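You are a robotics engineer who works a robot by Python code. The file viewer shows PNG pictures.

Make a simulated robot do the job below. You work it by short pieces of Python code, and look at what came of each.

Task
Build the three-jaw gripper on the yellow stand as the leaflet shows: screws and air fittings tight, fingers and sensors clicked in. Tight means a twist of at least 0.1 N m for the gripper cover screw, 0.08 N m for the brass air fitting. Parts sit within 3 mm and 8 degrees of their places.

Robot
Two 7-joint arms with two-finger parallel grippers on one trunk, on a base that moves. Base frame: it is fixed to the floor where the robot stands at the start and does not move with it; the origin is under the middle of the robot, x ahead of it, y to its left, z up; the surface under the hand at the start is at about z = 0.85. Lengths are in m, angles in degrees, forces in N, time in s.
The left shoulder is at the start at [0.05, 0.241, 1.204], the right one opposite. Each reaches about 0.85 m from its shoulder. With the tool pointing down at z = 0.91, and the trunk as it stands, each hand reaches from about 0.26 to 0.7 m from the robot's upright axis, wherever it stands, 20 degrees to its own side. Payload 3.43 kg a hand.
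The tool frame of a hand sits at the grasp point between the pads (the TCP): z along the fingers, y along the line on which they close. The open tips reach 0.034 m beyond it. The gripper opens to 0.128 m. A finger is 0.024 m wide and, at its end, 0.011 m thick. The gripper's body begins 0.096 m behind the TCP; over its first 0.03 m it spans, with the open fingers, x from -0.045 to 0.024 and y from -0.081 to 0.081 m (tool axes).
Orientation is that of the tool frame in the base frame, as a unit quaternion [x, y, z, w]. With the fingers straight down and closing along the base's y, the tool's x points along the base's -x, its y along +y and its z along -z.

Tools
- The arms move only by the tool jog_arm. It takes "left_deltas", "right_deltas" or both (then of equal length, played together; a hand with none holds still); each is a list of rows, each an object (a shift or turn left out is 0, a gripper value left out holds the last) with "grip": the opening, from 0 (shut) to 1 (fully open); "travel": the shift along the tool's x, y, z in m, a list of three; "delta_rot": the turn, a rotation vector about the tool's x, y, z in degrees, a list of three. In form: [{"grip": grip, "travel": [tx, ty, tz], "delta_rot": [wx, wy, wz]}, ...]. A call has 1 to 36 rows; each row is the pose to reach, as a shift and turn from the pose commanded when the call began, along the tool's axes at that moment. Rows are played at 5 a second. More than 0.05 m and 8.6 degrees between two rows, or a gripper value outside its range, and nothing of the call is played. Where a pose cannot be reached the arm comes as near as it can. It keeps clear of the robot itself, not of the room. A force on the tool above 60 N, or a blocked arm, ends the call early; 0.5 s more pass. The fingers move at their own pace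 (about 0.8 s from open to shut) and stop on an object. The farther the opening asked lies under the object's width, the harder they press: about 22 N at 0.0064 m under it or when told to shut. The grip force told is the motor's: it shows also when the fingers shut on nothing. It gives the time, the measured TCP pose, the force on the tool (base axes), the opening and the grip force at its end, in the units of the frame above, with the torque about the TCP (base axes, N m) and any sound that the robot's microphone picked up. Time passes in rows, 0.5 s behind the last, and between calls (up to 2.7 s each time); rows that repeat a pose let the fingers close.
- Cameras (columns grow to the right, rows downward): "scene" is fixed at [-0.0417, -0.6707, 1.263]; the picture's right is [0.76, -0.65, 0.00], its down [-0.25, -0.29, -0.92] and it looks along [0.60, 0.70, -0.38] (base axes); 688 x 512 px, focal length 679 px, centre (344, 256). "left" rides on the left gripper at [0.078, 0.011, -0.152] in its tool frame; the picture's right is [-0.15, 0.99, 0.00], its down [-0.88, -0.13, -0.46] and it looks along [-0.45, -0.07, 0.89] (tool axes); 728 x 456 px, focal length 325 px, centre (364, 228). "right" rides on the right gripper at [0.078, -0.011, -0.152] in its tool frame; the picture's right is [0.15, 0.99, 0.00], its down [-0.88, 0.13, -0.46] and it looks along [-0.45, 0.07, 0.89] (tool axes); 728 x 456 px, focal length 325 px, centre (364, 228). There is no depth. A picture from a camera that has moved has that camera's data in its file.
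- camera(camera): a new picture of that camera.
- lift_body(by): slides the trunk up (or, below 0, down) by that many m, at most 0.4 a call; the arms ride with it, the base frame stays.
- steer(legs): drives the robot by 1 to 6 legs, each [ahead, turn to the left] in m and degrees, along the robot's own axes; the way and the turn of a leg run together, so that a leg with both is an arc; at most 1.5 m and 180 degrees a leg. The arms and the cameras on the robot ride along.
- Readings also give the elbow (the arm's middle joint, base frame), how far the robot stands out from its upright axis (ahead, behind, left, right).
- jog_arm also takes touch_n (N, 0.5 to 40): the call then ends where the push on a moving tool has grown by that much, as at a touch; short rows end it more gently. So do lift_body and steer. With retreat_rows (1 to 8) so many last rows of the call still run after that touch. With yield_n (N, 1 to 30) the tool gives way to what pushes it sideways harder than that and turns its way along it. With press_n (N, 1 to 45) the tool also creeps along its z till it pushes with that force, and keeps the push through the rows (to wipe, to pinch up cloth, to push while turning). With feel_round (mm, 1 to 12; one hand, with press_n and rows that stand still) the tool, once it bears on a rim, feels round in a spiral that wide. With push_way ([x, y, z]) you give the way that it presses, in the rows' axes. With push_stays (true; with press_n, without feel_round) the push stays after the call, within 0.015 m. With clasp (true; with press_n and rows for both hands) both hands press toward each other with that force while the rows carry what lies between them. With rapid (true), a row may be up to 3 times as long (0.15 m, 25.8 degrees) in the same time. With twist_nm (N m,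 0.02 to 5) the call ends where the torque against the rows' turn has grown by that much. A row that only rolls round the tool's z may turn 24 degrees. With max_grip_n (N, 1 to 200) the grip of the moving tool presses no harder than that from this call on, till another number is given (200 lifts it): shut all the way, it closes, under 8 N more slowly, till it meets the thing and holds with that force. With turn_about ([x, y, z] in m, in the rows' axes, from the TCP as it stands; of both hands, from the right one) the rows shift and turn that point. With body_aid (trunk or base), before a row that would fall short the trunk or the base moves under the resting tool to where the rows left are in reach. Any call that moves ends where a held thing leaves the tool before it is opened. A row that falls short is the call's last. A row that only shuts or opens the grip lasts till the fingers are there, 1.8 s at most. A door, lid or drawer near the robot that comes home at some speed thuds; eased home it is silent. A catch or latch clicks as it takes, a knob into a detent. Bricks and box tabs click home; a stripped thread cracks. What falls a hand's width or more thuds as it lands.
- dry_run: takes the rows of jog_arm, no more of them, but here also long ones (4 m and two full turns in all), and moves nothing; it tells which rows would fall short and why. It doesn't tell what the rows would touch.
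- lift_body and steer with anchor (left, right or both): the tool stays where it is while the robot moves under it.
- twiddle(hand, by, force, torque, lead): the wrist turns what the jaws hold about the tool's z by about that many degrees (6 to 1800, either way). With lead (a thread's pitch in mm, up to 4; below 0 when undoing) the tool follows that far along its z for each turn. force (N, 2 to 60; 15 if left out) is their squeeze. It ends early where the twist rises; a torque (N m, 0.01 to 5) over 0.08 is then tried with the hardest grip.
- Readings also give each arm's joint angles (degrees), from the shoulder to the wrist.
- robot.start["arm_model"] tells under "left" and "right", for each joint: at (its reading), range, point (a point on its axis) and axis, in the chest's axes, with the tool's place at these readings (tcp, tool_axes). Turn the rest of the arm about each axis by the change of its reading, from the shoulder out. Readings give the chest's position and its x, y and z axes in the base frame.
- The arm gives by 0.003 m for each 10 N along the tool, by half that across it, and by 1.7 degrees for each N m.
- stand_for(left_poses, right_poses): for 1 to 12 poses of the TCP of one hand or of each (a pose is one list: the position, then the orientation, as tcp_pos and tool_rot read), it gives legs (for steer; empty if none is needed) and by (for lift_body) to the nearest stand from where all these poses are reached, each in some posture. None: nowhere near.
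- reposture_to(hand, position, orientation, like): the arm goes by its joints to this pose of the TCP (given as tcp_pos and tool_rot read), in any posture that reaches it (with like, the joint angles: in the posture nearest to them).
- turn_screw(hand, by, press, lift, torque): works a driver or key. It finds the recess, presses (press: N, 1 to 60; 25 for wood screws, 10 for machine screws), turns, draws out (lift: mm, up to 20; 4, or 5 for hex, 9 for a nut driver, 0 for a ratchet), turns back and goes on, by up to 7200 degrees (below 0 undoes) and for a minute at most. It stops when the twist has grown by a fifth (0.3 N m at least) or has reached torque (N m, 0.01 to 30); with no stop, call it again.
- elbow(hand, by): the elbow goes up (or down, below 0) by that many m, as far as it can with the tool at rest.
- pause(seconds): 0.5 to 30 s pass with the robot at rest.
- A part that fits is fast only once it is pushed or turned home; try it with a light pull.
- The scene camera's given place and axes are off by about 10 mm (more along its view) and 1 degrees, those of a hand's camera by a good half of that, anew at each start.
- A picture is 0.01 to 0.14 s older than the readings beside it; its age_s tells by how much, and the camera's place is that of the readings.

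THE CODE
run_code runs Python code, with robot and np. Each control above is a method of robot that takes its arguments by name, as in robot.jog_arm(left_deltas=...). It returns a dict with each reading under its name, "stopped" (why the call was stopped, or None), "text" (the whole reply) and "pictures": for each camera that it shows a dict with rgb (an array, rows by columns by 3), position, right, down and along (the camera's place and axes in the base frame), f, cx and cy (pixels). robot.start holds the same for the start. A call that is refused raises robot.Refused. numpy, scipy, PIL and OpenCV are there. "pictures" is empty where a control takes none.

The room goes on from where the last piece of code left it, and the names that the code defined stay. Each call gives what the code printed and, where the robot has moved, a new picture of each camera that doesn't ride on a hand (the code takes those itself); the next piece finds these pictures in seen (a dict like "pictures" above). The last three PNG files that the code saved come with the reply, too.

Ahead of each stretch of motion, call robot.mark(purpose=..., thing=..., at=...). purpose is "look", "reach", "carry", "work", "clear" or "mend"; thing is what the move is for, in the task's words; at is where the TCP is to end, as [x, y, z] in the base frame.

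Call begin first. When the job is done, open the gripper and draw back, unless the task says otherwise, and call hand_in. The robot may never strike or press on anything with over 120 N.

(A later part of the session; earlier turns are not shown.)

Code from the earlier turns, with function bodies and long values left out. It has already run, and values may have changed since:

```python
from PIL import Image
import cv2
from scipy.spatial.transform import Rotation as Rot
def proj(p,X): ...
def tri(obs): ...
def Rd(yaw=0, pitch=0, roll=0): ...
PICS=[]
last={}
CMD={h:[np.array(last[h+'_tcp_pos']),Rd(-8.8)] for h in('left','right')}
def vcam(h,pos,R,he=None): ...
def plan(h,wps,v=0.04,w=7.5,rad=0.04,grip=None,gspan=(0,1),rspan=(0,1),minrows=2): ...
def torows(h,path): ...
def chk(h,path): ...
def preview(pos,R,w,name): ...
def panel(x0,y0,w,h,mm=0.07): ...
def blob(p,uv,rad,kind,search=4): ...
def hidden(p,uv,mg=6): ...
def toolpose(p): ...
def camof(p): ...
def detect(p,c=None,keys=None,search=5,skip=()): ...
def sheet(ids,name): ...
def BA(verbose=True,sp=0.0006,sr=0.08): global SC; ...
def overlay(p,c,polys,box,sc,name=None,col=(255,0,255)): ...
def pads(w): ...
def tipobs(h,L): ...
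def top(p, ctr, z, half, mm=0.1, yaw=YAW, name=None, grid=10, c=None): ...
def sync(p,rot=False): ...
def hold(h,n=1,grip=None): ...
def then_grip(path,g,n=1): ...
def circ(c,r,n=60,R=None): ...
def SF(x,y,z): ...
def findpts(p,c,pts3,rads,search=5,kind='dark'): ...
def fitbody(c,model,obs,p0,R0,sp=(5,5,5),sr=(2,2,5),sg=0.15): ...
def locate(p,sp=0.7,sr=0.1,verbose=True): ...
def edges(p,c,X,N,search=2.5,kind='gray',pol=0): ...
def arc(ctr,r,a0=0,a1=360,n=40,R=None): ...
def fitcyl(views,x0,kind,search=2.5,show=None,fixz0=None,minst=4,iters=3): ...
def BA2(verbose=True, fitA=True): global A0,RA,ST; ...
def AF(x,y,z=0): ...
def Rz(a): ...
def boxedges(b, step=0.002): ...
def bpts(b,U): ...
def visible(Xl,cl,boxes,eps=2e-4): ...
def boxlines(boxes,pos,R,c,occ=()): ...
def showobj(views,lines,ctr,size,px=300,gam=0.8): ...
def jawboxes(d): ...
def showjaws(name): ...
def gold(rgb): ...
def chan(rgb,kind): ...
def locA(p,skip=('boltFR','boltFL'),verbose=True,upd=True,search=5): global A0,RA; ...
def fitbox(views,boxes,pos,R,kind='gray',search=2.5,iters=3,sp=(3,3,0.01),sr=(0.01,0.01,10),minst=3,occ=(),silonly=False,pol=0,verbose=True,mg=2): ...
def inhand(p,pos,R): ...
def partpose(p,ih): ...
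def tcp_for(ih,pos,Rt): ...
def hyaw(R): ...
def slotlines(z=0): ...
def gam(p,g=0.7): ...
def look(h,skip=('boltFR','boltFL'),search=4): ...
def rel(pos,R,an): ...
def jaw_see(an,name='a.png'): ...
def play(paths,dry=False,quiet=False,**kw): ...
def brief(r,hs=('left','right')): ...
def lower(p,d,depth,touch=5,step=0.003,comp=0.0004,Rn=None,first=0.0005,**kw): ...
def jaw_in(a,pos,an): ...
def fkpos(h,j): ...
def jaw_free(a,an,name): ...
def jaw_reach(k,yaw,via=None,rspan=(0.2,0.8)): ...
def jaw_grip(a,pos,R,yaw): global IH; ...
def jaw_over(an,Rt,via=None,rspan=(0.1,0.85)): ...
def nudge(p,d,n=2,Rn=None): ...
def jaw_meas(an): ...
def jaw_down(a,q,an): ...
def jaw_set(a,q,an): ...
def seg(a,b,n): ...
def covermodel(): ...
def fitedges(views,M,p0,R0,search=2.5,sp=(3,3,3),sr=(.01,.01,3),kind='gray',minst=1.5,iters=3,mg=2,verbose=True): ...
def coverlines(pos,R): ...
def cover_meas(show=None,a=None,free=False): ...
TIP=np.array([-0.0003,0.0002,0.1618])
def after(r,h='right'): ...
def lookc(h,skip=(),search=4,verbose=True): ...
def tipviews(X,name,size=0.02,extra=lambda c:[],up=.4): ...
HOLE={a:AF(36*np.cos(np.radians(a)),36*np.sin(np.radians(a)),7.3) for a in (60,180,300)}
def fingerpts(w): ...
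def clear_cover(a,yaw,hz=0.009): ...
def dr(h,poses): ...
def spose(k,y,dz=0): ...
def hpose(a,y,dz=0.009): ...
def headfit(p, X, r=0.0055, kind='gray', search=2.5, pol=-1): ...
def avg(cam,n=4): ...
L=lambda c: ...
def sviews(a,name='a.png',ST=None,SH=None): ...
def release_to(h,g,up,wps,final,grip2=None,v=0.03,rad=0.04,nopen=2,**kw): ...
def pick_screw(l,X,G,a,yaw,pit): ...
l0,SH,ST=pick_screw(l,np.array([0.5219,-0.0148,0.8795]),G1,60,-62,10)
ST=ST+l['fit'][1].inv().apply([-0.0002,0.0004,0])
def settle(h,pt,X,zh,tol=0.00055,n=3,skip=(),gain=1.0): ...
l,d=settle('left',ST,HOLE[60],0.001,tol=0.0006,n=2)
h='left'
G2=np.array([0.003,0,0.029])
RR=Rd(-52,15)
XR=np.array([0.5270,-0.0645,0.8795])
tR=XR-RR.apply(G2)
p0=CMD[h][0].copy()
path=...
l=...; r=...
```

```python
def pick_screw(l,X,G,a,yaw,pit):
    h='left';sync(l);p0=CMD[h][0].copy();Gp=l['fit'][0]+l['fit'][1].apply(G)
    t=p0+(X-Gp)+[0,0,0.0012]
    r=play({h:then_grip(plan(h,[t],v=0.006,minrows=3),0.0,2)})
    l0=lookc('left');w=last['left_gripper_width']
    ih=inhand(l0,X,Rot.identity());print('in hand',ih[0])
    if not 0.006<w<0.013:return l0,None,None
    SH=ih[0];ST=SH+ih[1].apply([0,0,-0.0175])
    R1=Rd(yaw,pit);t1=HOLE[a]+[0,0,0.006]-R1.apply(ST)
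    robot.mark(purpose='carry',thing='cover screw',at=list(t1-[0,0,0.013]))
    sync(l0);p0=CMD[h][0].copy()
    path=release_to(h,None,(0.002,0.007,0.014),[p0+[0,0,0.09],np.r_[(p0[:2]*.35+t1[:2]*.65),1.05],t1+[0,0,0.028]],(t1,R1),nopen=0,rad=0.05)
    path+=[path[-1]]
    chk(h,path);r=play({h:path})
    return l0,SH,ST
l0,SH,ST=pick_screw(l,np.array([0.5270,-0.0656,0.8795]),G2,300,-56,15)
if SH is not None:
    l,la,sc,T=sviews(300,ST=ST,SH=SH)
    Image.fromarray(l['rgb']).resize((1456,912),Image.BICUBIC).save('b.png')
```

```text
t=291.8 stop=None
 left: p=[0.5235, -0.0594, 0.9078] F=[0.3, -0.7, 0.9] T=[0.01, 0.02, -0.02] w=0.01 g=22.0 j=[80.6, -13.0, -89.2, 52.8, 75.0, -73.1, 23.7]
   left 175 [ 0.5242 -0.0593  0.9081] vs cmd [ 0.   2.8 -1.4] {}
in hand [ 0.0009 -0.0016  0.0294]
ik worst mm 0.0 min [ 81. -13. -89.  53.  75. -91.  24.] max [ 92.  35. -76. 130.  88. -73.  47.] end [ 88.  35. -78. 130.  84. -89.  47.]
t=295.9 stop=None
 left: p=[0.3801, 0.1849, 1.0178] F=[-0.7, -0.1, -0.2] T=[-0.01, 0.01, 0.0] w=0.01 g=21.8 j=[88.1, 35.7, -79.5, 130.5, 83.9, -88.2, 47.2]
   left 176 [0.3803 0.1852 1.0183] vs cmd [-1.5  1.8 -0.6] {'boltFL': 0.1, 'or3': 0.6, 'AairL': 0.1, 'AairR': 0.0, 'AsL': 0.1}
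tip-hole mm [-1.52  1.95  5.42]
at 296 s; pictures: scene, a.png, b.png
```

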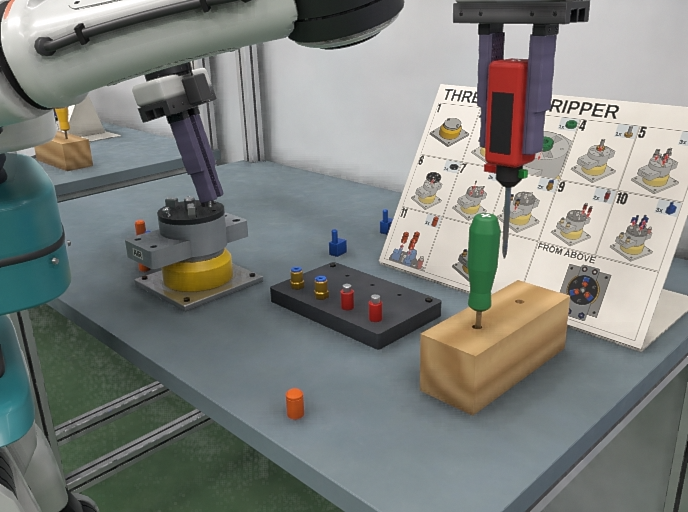

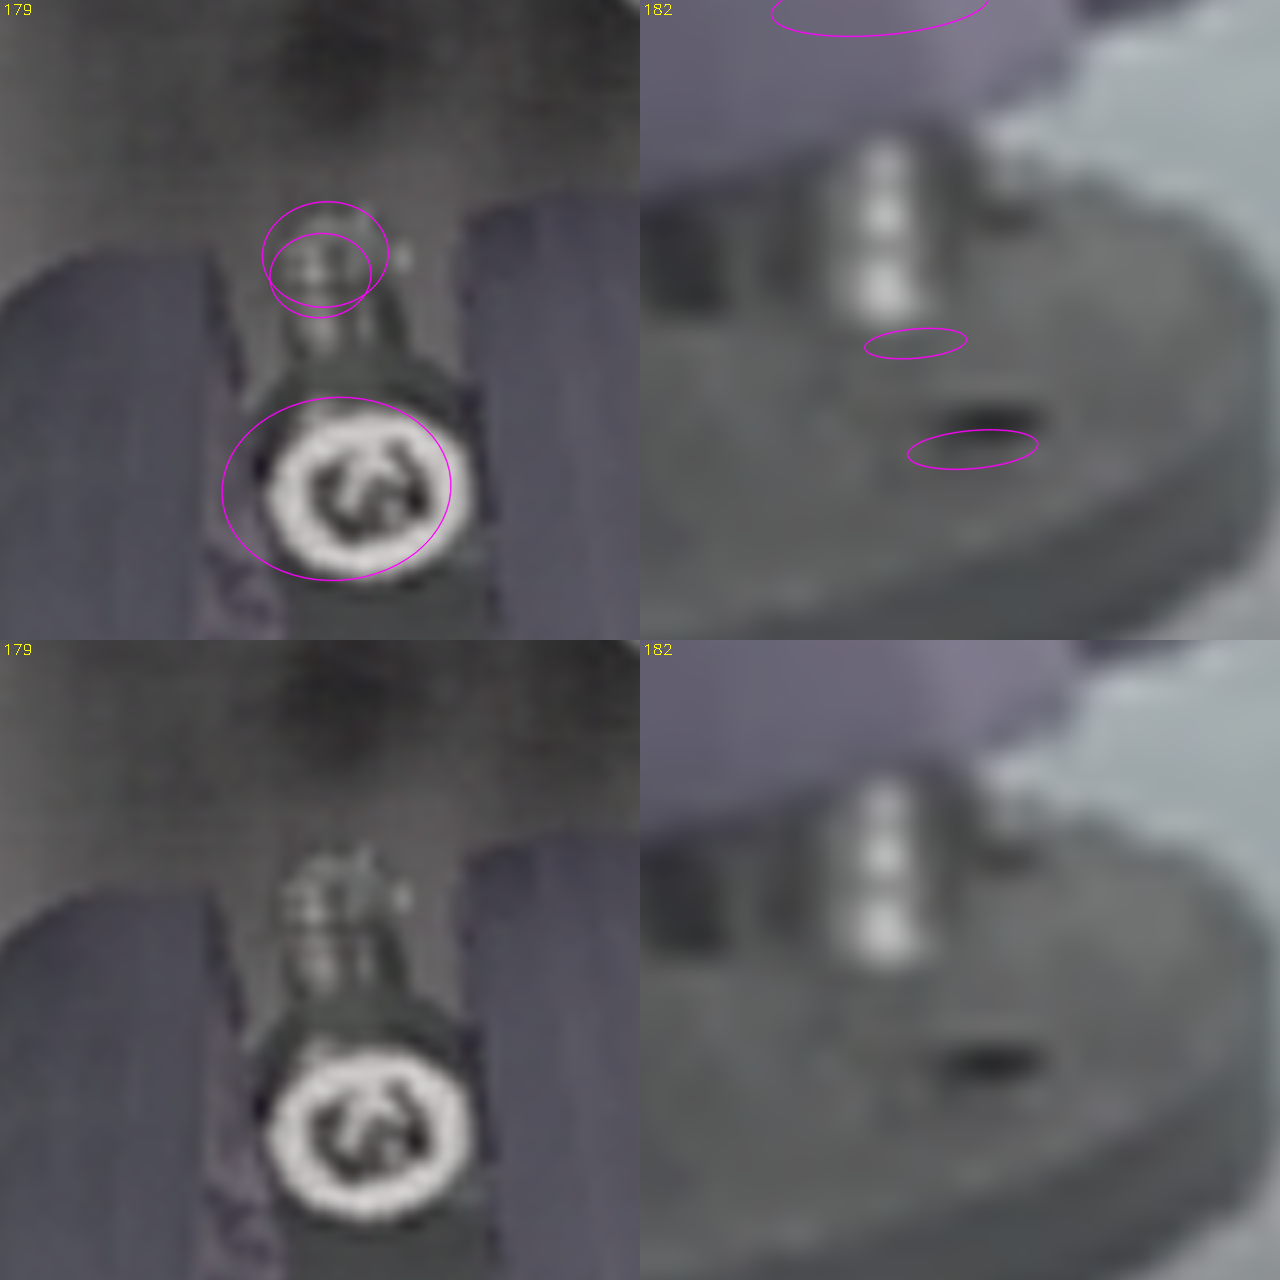

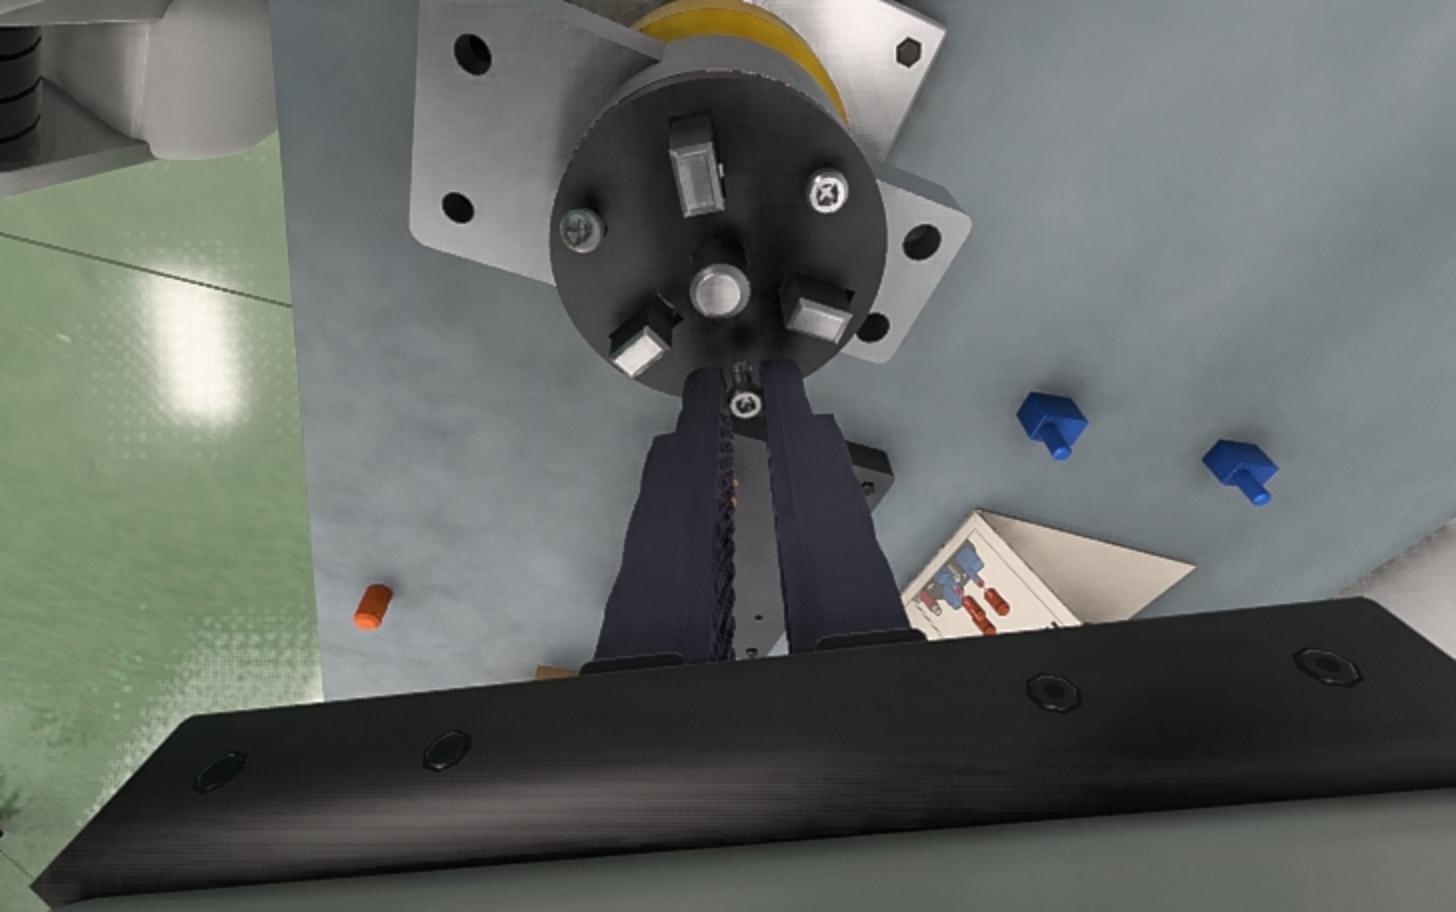

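```python
SH=SH+[0,0.0013,0]
ST=ST+l['fit'][1].inv().apply([0.0001,0.00164,0])
T=l['fit'][0]+l['fit'][1].apply(ST)
d=HOLE[300]+[0,0,0.003]-T;d[:2]*=0.8
sync(l);r=play({'left':plan('left',[CMD['left'][0]+d],v=0.003,minrows=3)})
l,la,sc,T=sviews(300,ST=ST,SH=SH)
```

```text
t=296.8 stop=None
 left: p=[0.3821, 0.1821, 1.016] F=[0.6, -0.5, 0.0] T=[0.01, -0.01, 0.02] w=0.01 g=21.4 j=[87.8, 35.2, -79.8, 129.8, 83.4, -88.0, 47.0]
   left 183 [0.3825 0.1819 1.0161] vs cmd [ 1.1 -0.4  0.2] {'boltFL': 0.1, 'or3': 0.7, 'AairR': 0.1, 'AsL': 0.1}
tip-hole mm [0.78 0.3  3.25]
at 297 s; pictures: scene, a.png
```

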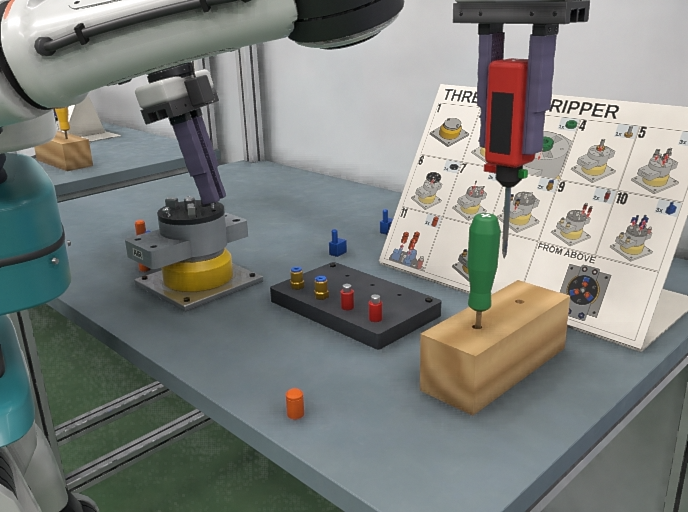

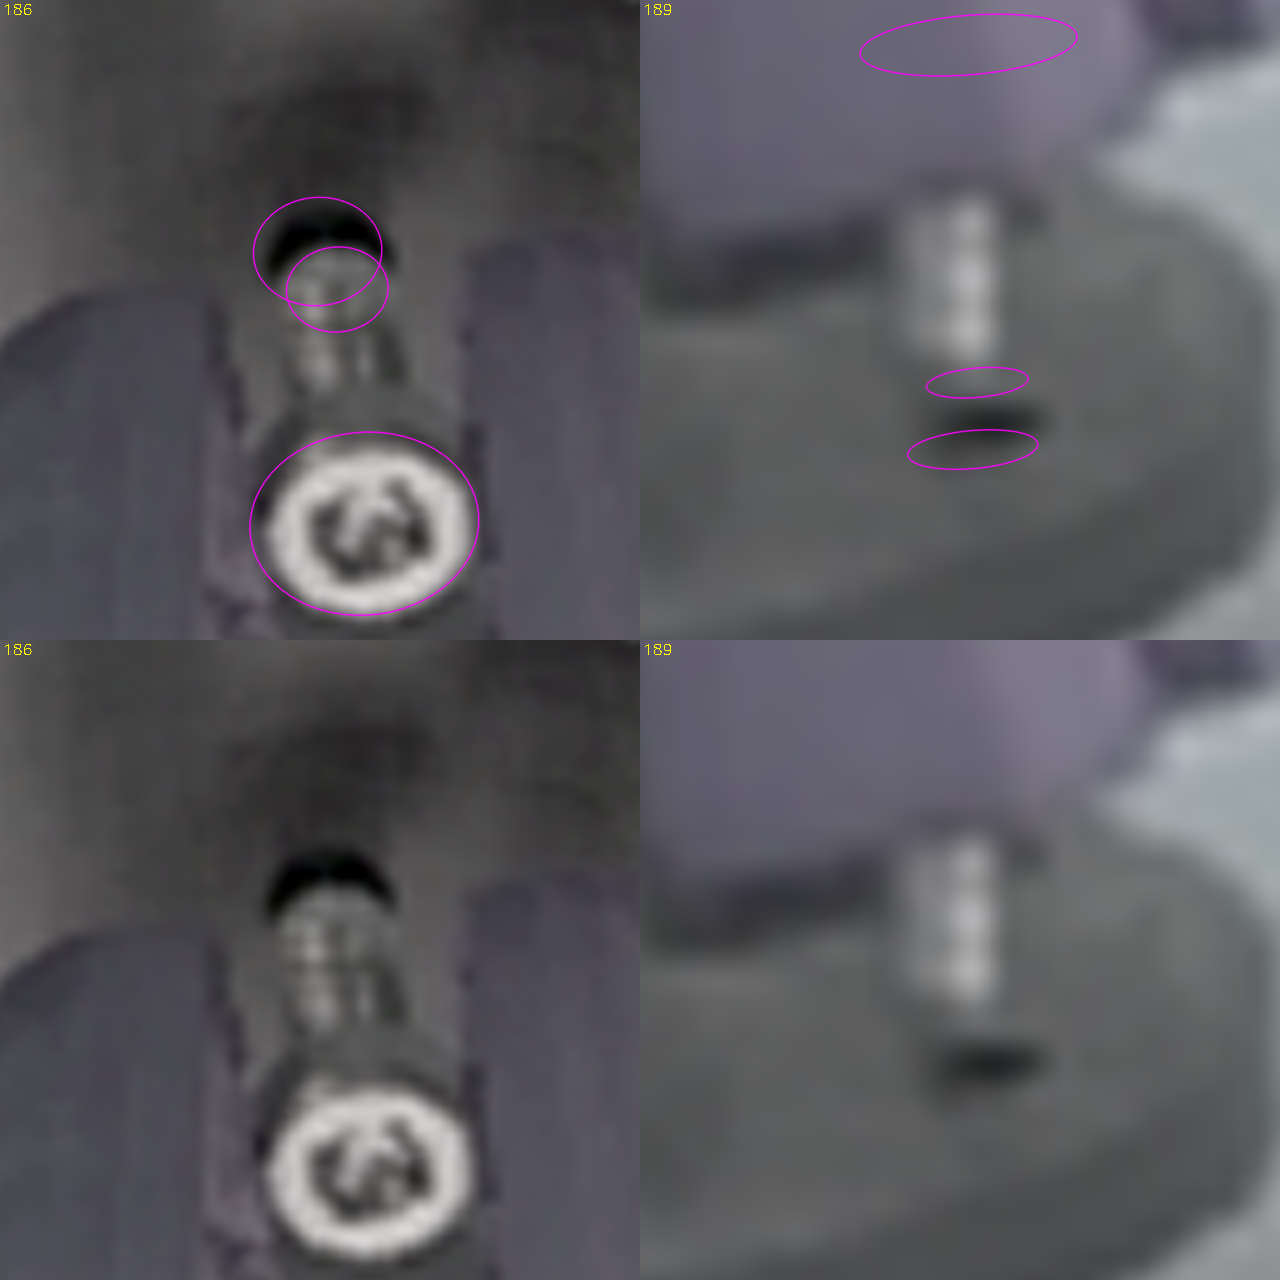

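```python
HT=HOLE[300]+[0.0012,-0.0005,0]
l,d=settle('left',ST,HT,0.001,tol=0.0005,n=2,gain=0.9)
if np.linalg.norm(d[:2])<0.0008:
    r=lower(l,d*0,-d[2]+0.007,touch=4,step=0.0015,comp=0.0,first=0.001)
l,la,sc,T=sviews(300,ST=ST,SH=SH)
```

```text
left 190 [0.3825 0.1819 1.0161] vs cmd [ 1.1 -0.4  0.3] {'boltFL': 0.1, 'or3': 0.7, 'AairR': 0.1, 'AsL': 0.1}
  err mm [-0.42  0.8   3.25]
  nudge mm [ 0.38 -0.72 -1.  ]
   left 191 [0.3829 0.1803 1.0151] vs cmd [ 0.1 -0.9 -0.1] {'boltFL': 0.1, 'or3': 0.7, 'AairR': 0.1, 'AsL': 0.1}
  err mm [ 0.05 -0.85  2.2 ]
  nudge mm [-0.05  0.77 -1.  ]
   left 192 [0.3836 0.1809 1.015 ] vs cmd [ 0.7 -0.1  0.9] {'boltFL': 0.1, 'or3': 0.6, 'AairR': 0.1, 'AsL': 0.1}
  err mm [ 0.69 -0.27  2.12]
  shift mm [-0.  0.  0.]
t=299.6 stop=None
 left: p=[0.3808, 0.1796, 1.004] F=[0.1, 0.5, -0.1] T=[0.01, -0.01, 0.0] w=0.01 g=21.7 j=[86.4, 35.0, -81.0, 129.8, 81.2, -87.1, 47.1]
   left 193 [0.3826 0.1806 1.0044] vs cmd [-1.  -0.3 -1.5] {'boltFL': 0.1, 'or3': 0.7, 'AairR': 0.1, 'AsL': 0.1}
tip-hole mm [ 0.91 -1.01 -8.48]
at 300 s; pictures: scene, a.png
```

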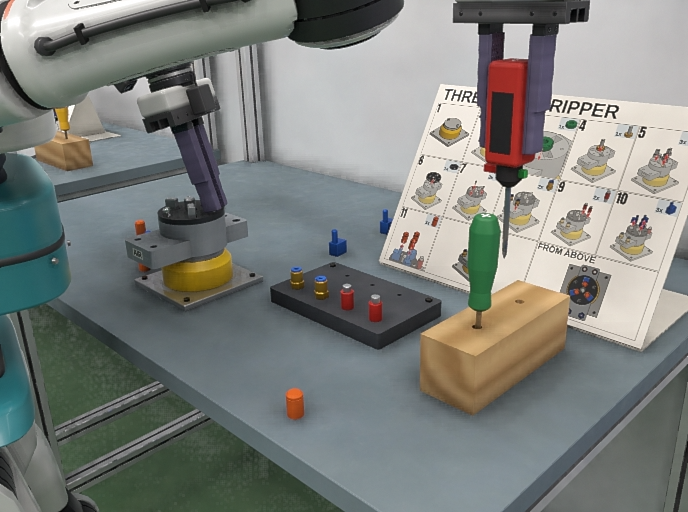

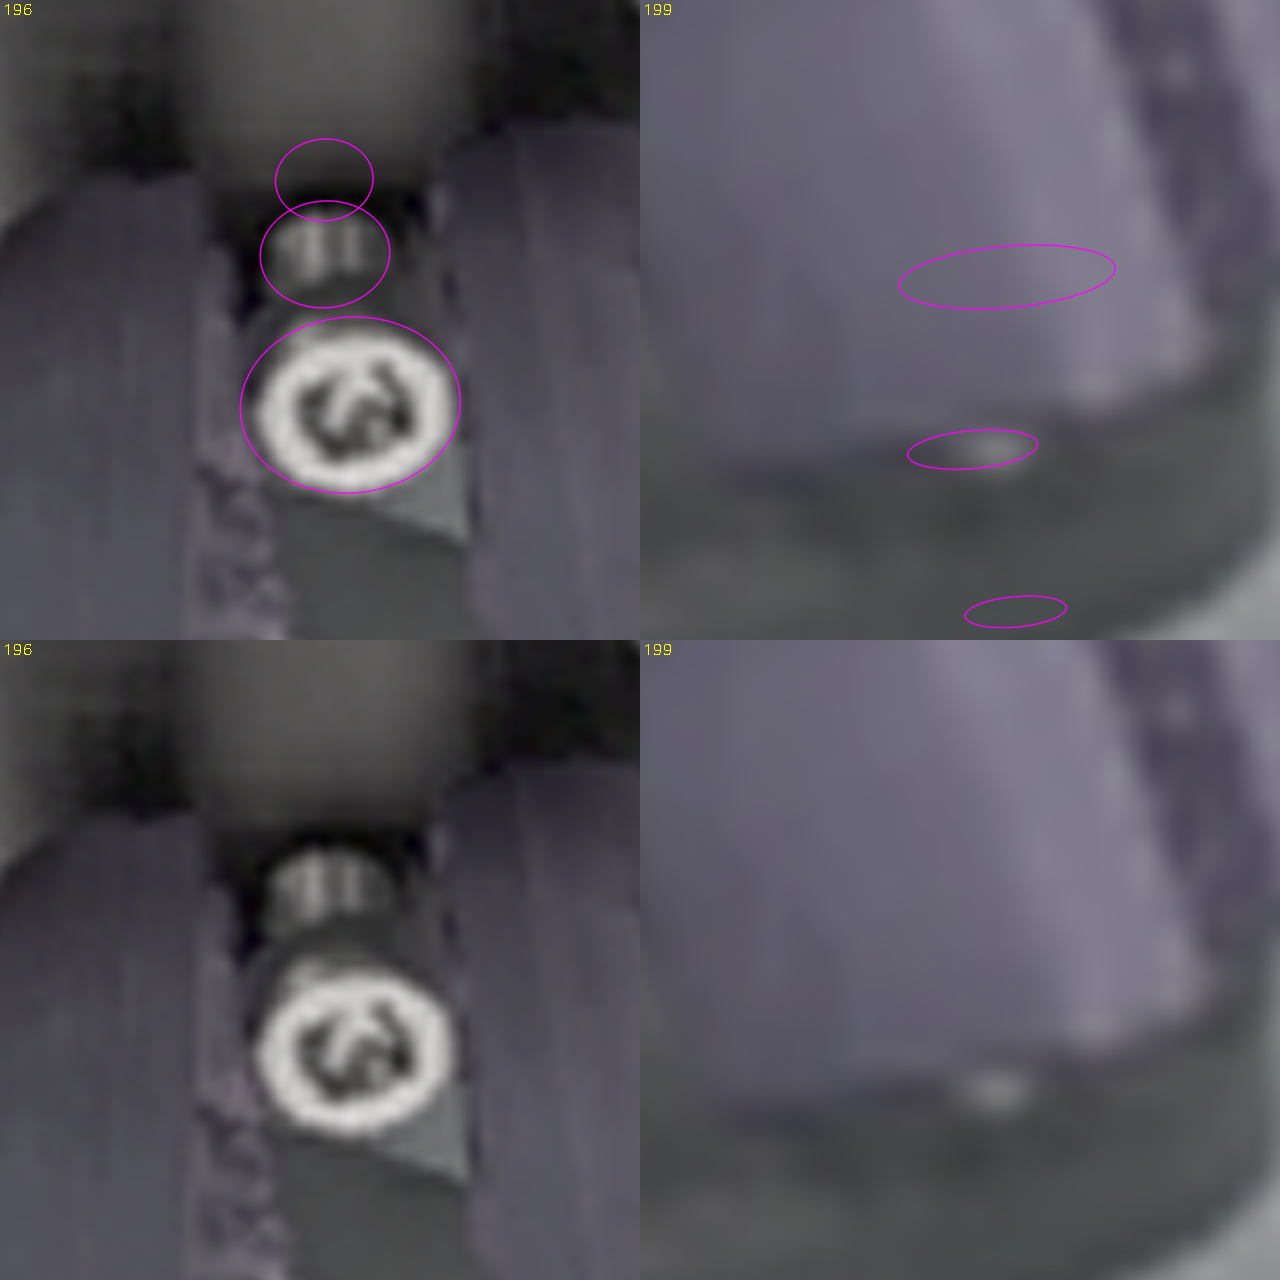

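```python
h='left';sync(l);p0=CMD[h][0].copy()
RD=Rd(5.8);tD=HOLE[300]+[0.0007,-0.0005,0.0115+0.012]-RD.apply(TIP)
robot.mark(purpose='reach',thing='cover screw, with the driver',at=list(tD))
pl=release_to(h,0.016/0.128,(0.003,0.010,0.02),[p0+[0,0,0.055],np.array([0.395,0.33,1.06])],(np.array([0.399,0.40,0.999]),Rd(5.77,0,-20)),grip2=0.03/0.128,v=0.035)
pr=hold('right',6)+plan('right',[np.array([0.46,-0.02,1.19]),tD+[0,0,0.025],(tD,RD)],v=0.035,rad=0.05)
pr+=[pr[-1]]
print(len(pl),len(pr));chk('left',pl);chk('right',pr)
r=play({'left':pl,'right':pr},dry=True)
if 'short' not in r['text']:
    r=play({'left':pl,'right':pr})
    b,sc,l,T=tipviews(HOLE[300]+[0,0,0.0115],'a.png',size=0.02)
    Image.fromarray(l['rgb']).resize((1456,912),Image.BICUBIC).save('b.png')
    Image.fromarray(b['rgb']).resize((1456,912),Image.BICUBIC).save('c.png')
```

```text
16 24
ik worst mm 0.0 min [ 77.  34. -81. 128.  82. -91.  47.] max [ 91.  87. -68. 133. 103. -76.  58.] end [ 77.  87. -73. 131. 103. -76.  58.]
ik worst mm 0.1 min [ 105.    3.  -84.   60.   93. -112.    9.] max [ 113.   37.  -77.   89.  113. -102.   76.] end [ 111.    3.  -79.   89.  112. -102.   76.]
24 rows: every row is in reach
t=305.3 stop=None
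 left: p=[0.4005, 0.3996, 1.0001] F=[0.2, 0.1, 0.2] T=[-0.02, -0.01, 0.02] w=0.0303 g=0.1 j=[78.5, 87.7, -74.2, 131.2, 103.0, -76.4, 57.1]
 right: p=[0.3821, 0.1792, 1.1501] F=[0.4, 0.6, -2.8] T=[-0.04, 0.0, 0.01] w=0.042 g=22.4 j=[120.1, 3.0, -89.0, 89.0, 120.1, -93.2, 72.4]
   right 200 [0.3826 0.179  1.1498] vs cmd [-2.1  2.9 -2.2] {'boltNR': 0.1, 'boltNL': 0.2, 'boltFR': 0.1, 'or1': 0.2, 'trR': 0.0, 'AairL': 0.2, 'AairR': 0.2}
  tip - target mm [-1.57  1.23  9.81]
at 305 s; pictures: scene, a.png, b.png, c.png
```

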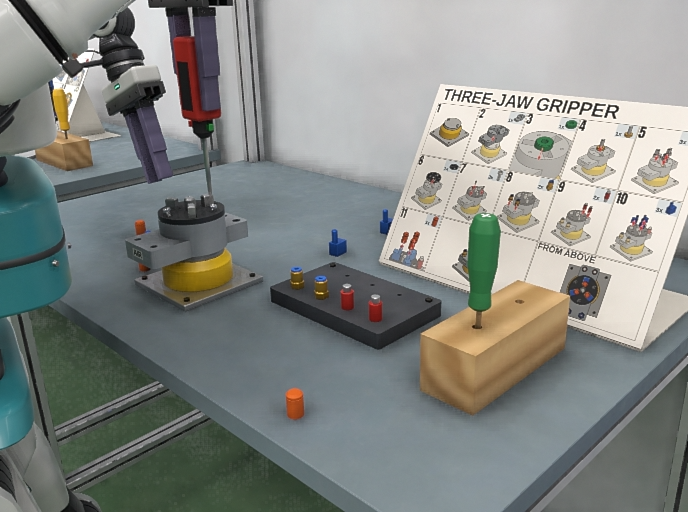

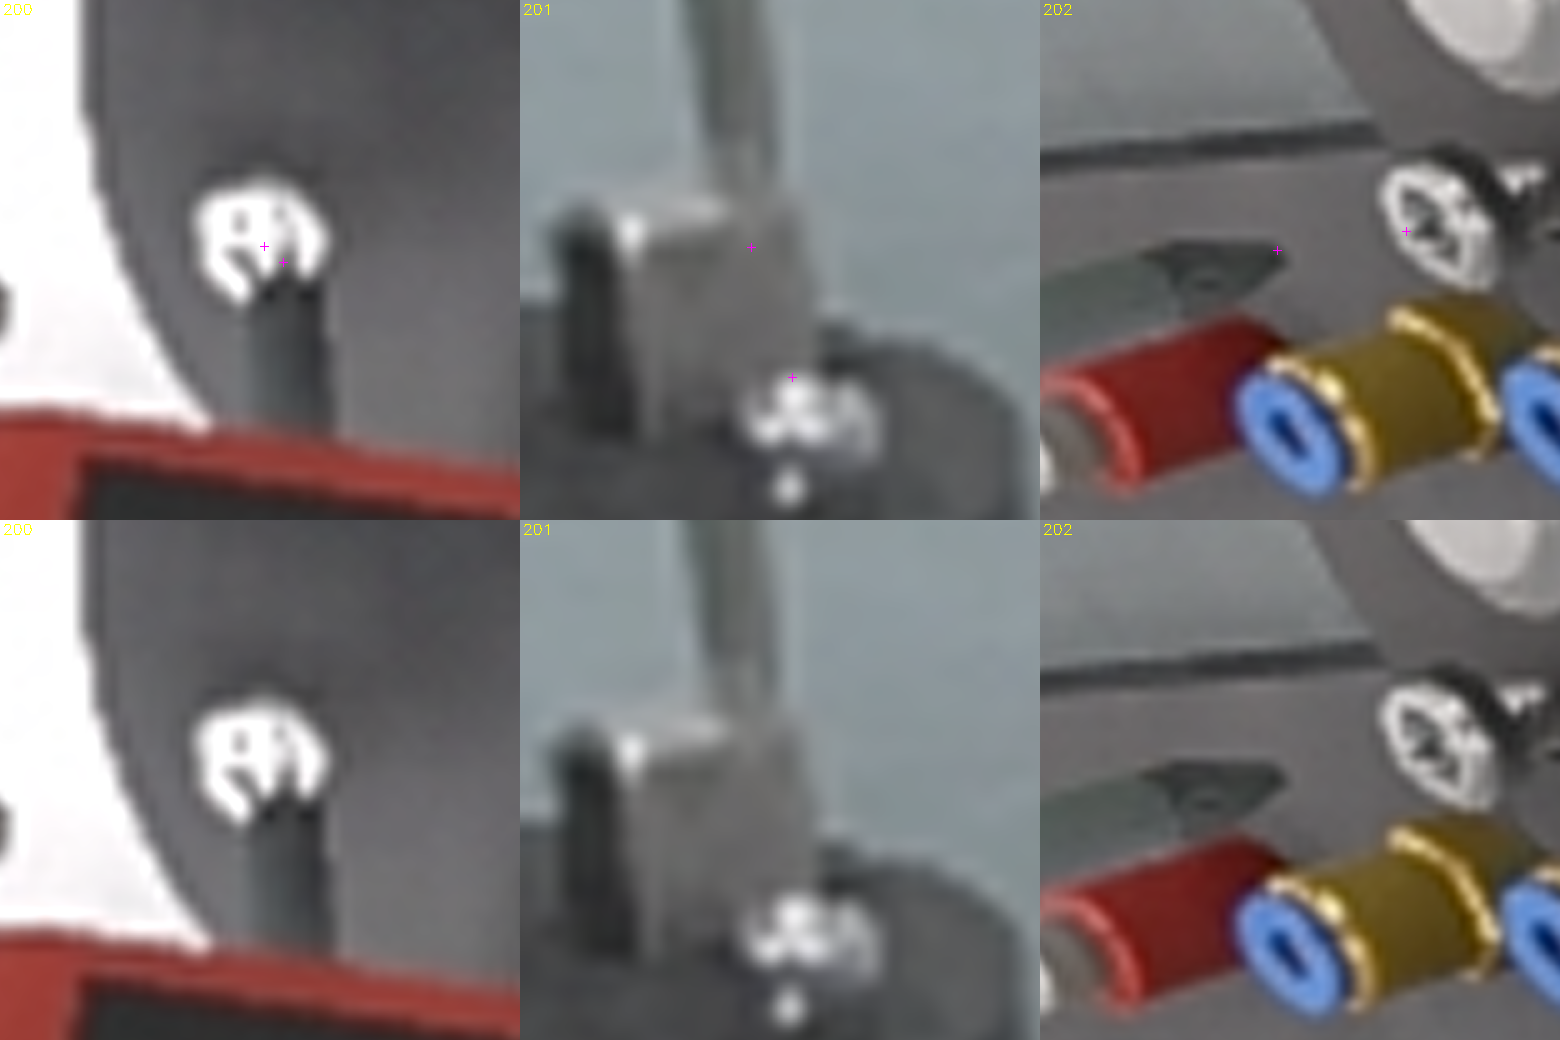

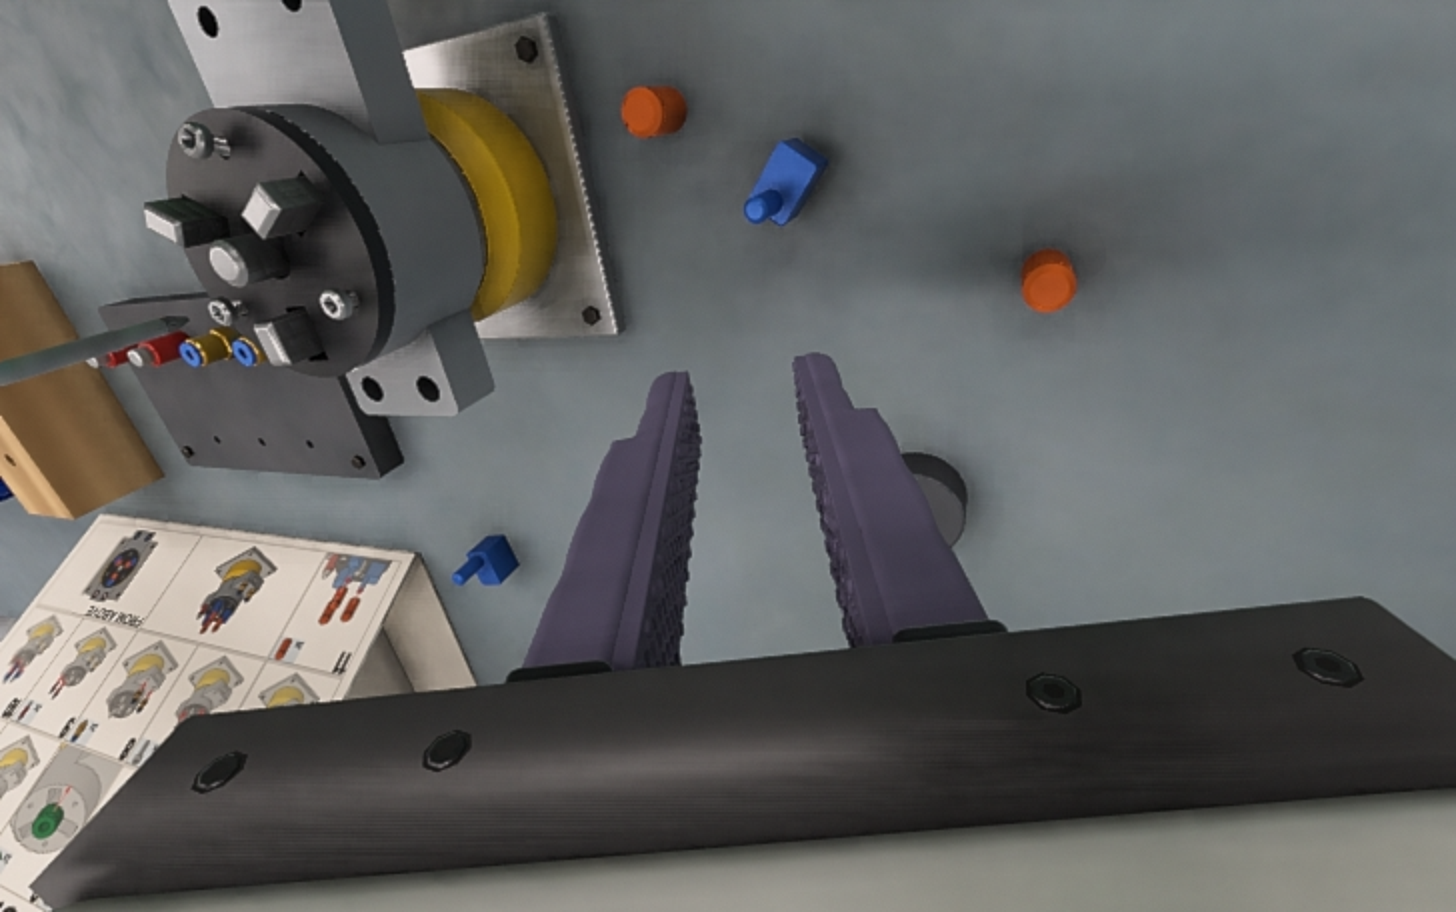

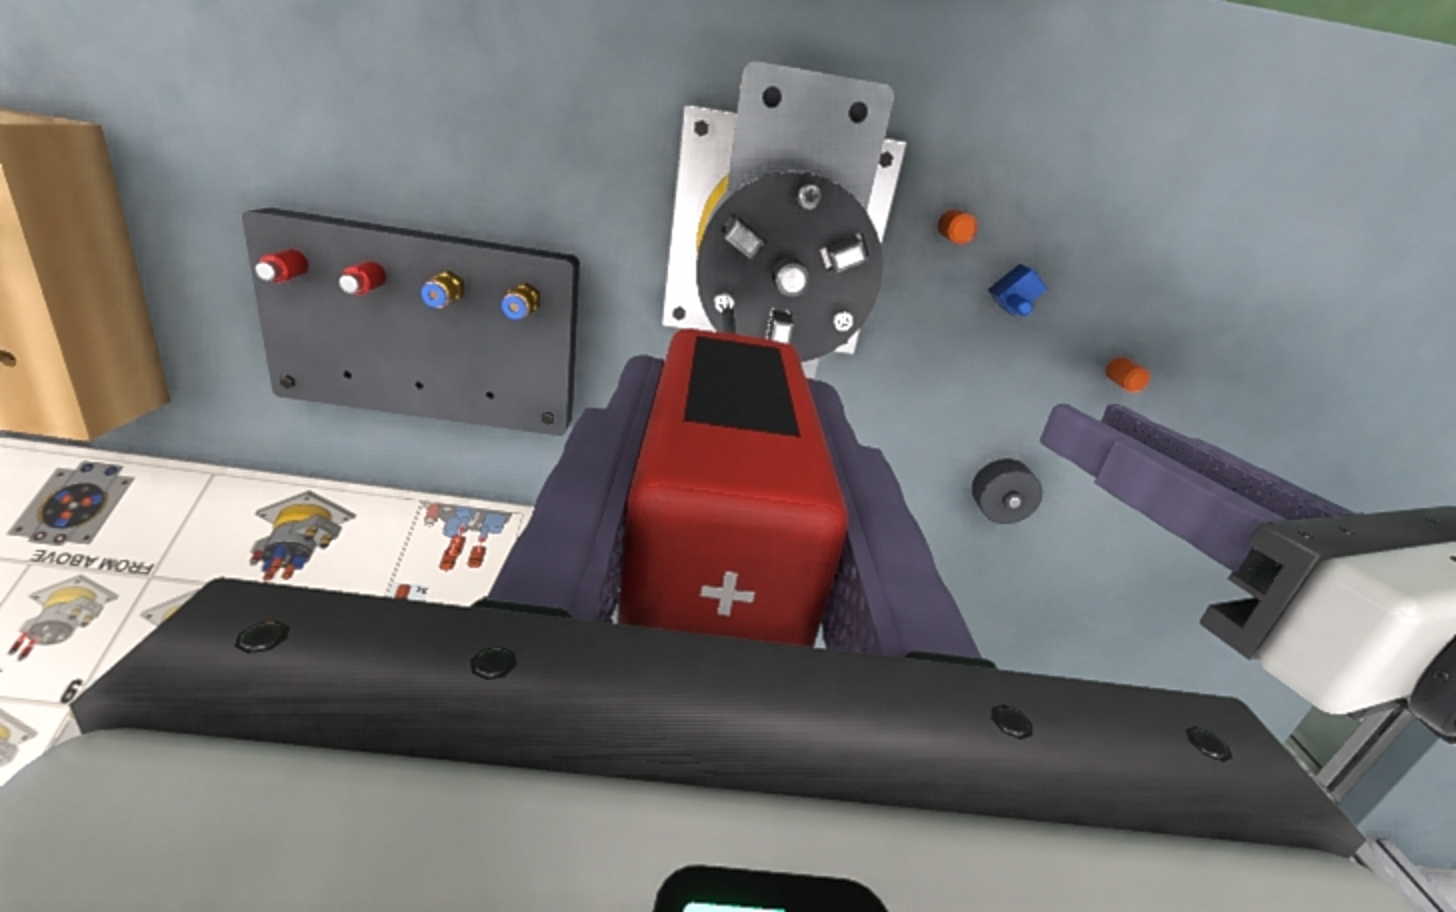

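```python
ba=avg('right',4);ba['fit']=b['fit'];la=avg('left',4);la['fit']=l['fit'];sa=avg('scene',4)
def zoomgrid(views,Xs,half=9,S=22,gam=1.0):
    rows=[];info=[]
    for X in Xs:
        ims=[]
        for p in views:
            c=camof(p);uv=proj(c,X);u0,v0=int(uv[0])-half,int(uv[1])-half
            im=cv2.resize(np.uint8(255*(p['rgb'][v0:v0+2*half,u0:u0+2*half]/255.)**gam),None,fx=S,fy=S,interpolation=cv2.INTER_CUBIC)
            cv2.drawMarker(im,(int((uv[0]-u0)*S),int((uv[1]-v0)*S)),(255,0,255),cv2.MARKER_CROSS,9);ims.append(im);info.append((p,u0,v0))
        rows.append(np.hstack(ims))
    ZG.update(info=info,n=len(views),S=S,W=2*half*S)
    return np.vstack(rows)
ZG={}
def zpick(x,y):
    i=int(y//ZG['W'])*ZG['n']+int(x//ZG['W']);p,u0,v0=ZG['info'][i]
    return camof(p),u0+(x%ZG['W'])/ZG['S'],v0+(y%ZG['W'])/ZG['S']
Image.fromarray(zoomgrid([ba,la,sa,PICS[176]],[HOLE[a]+[0,0,.010] for a in(300,180,60)],half=12,S=18,gam=1.3)).save('a.png')
```

```text
at 305 s; pictures: a.png
```

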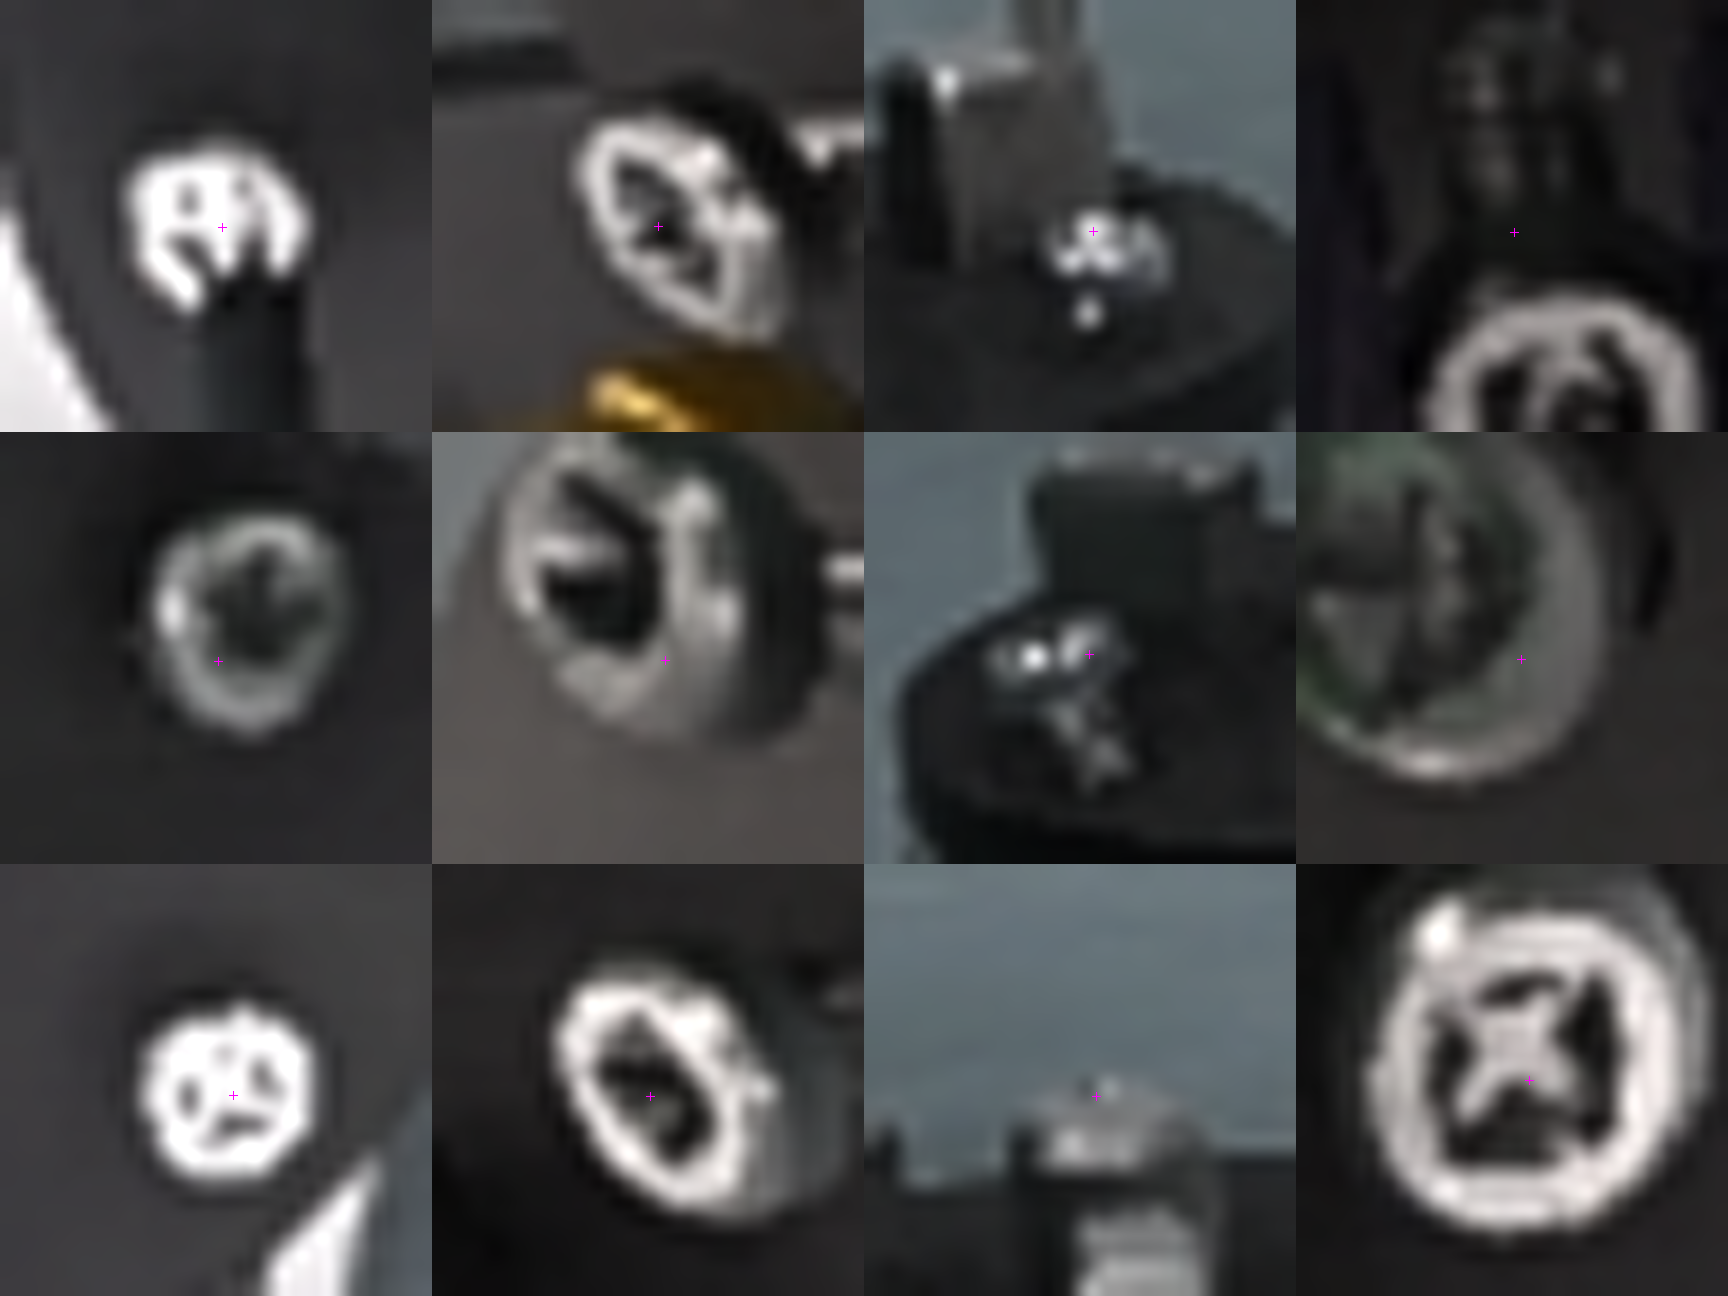

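```python
HD_={}
for a,pts in((300,[(216,226),(664,224)]),(180,[(258,610),(594,560),(1402,598)]),(60,[(229,1095),(650,1092),(1522,1070)])):
    X,e=tri([zpick(*q) for q in pts]);HD_[a]=X;print(a,np.round((X-HOLE[a])*1000,2),e)
print(T-HD_[300])
```

```text
300 [ 0.08 -0.33  9.55] [array([ 0., -0.]), array([0. , 0.1])]
180 [-3.38  1.03 11.75] [array([ 0.2, -0.4]), array([0. , 0.1]), array([0.6, 0.4])]
60 [-0.09 -0.1   9.77] [array([ 0.2, -0.1]), array([0.2, 0. ]), array([0.1, 0.5])]
[-0.0016  0.0016  0.0118]
at 305 s; pictures: none, as the robot has not moved
```

```python
h='right';X=HD_[300]
robot.mark(purpose='work',thing='cover screw',at=list(X-RD.apply(TIP)-[0,0,0.009]))
sync(b);d=X+[0,0,0.003]-T;d[:2]*=0.8
r=play({h:plan(h,[CMD[h][0]+d],v=0.004,minrows=3)},quiet=True)
b,d=settle('right',TIP,X,0.002,tol=0.0008,n=2,gain=0.9)
r=lower(b,d*0.5,-d[2]+0.006,touch=3,step=0.0015,comp=0.0,first=0.001)
b,sc,l,T=tipviews(X,'a.png',size=0.018)
```

```text
right 215 [0.385  0.1773 1.1406] vs cmd [ 1.1 -0.4 -0.5] {'boltNR': 0.2, 'boltNL': 0.3, 'boltFR': 0.1, 'or1': 0.0, 'trR': 0.0, 'AairL': 0.3, 'AairR': 0.2}
  err mm [ 0.97 -0.31  2.51]
  nudge mm [-0.88  0.28 -0.51]
   right 216 [0.3839 0.177  1.1406] vs cmd [-0.2 -0.6  0.6] {'boltNR': 0.2, 'boltNL': 0.4, 'boltFR': 0.1, 'or1': 0.1, 'trR': 0.1, 'AairL': 0.3, 'AairR': 0.2}
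  err mm [-0.24 -0.42  2.56]
  shift mm [0.12 0.21 0.  ]
t=308.4 stop=stopped in row 6 (right hand): the force on the tool changed by as much as was asked; the commanded pose now lies on the row's line, as far along as the tool got
 right: p=[0.3841, 0.1778, 1.1364] F=[0.5, -0.8, -2.6] T=[0.02, 0.05, 0.02] w=0.042 g=21.8 j=[118.7, 3.4, -89.8, 90.4, 118.7, -92.0, 72.9]
   right 217 [0.3841 0.1777 1.1358] vs cmd [ 0.1  0.5 -0.6] {'boltNR': 0.2, 'boltNL': 0.4, 'boltFR': 0.1, 'or1': 0.1, 'trR': 0.1, 'AairL': 0.2, 'AairR': 0.2}
  tip - target mm [-0.21  0.04 -2.3 ]
at 308 s; pictures: scene, a.png
```

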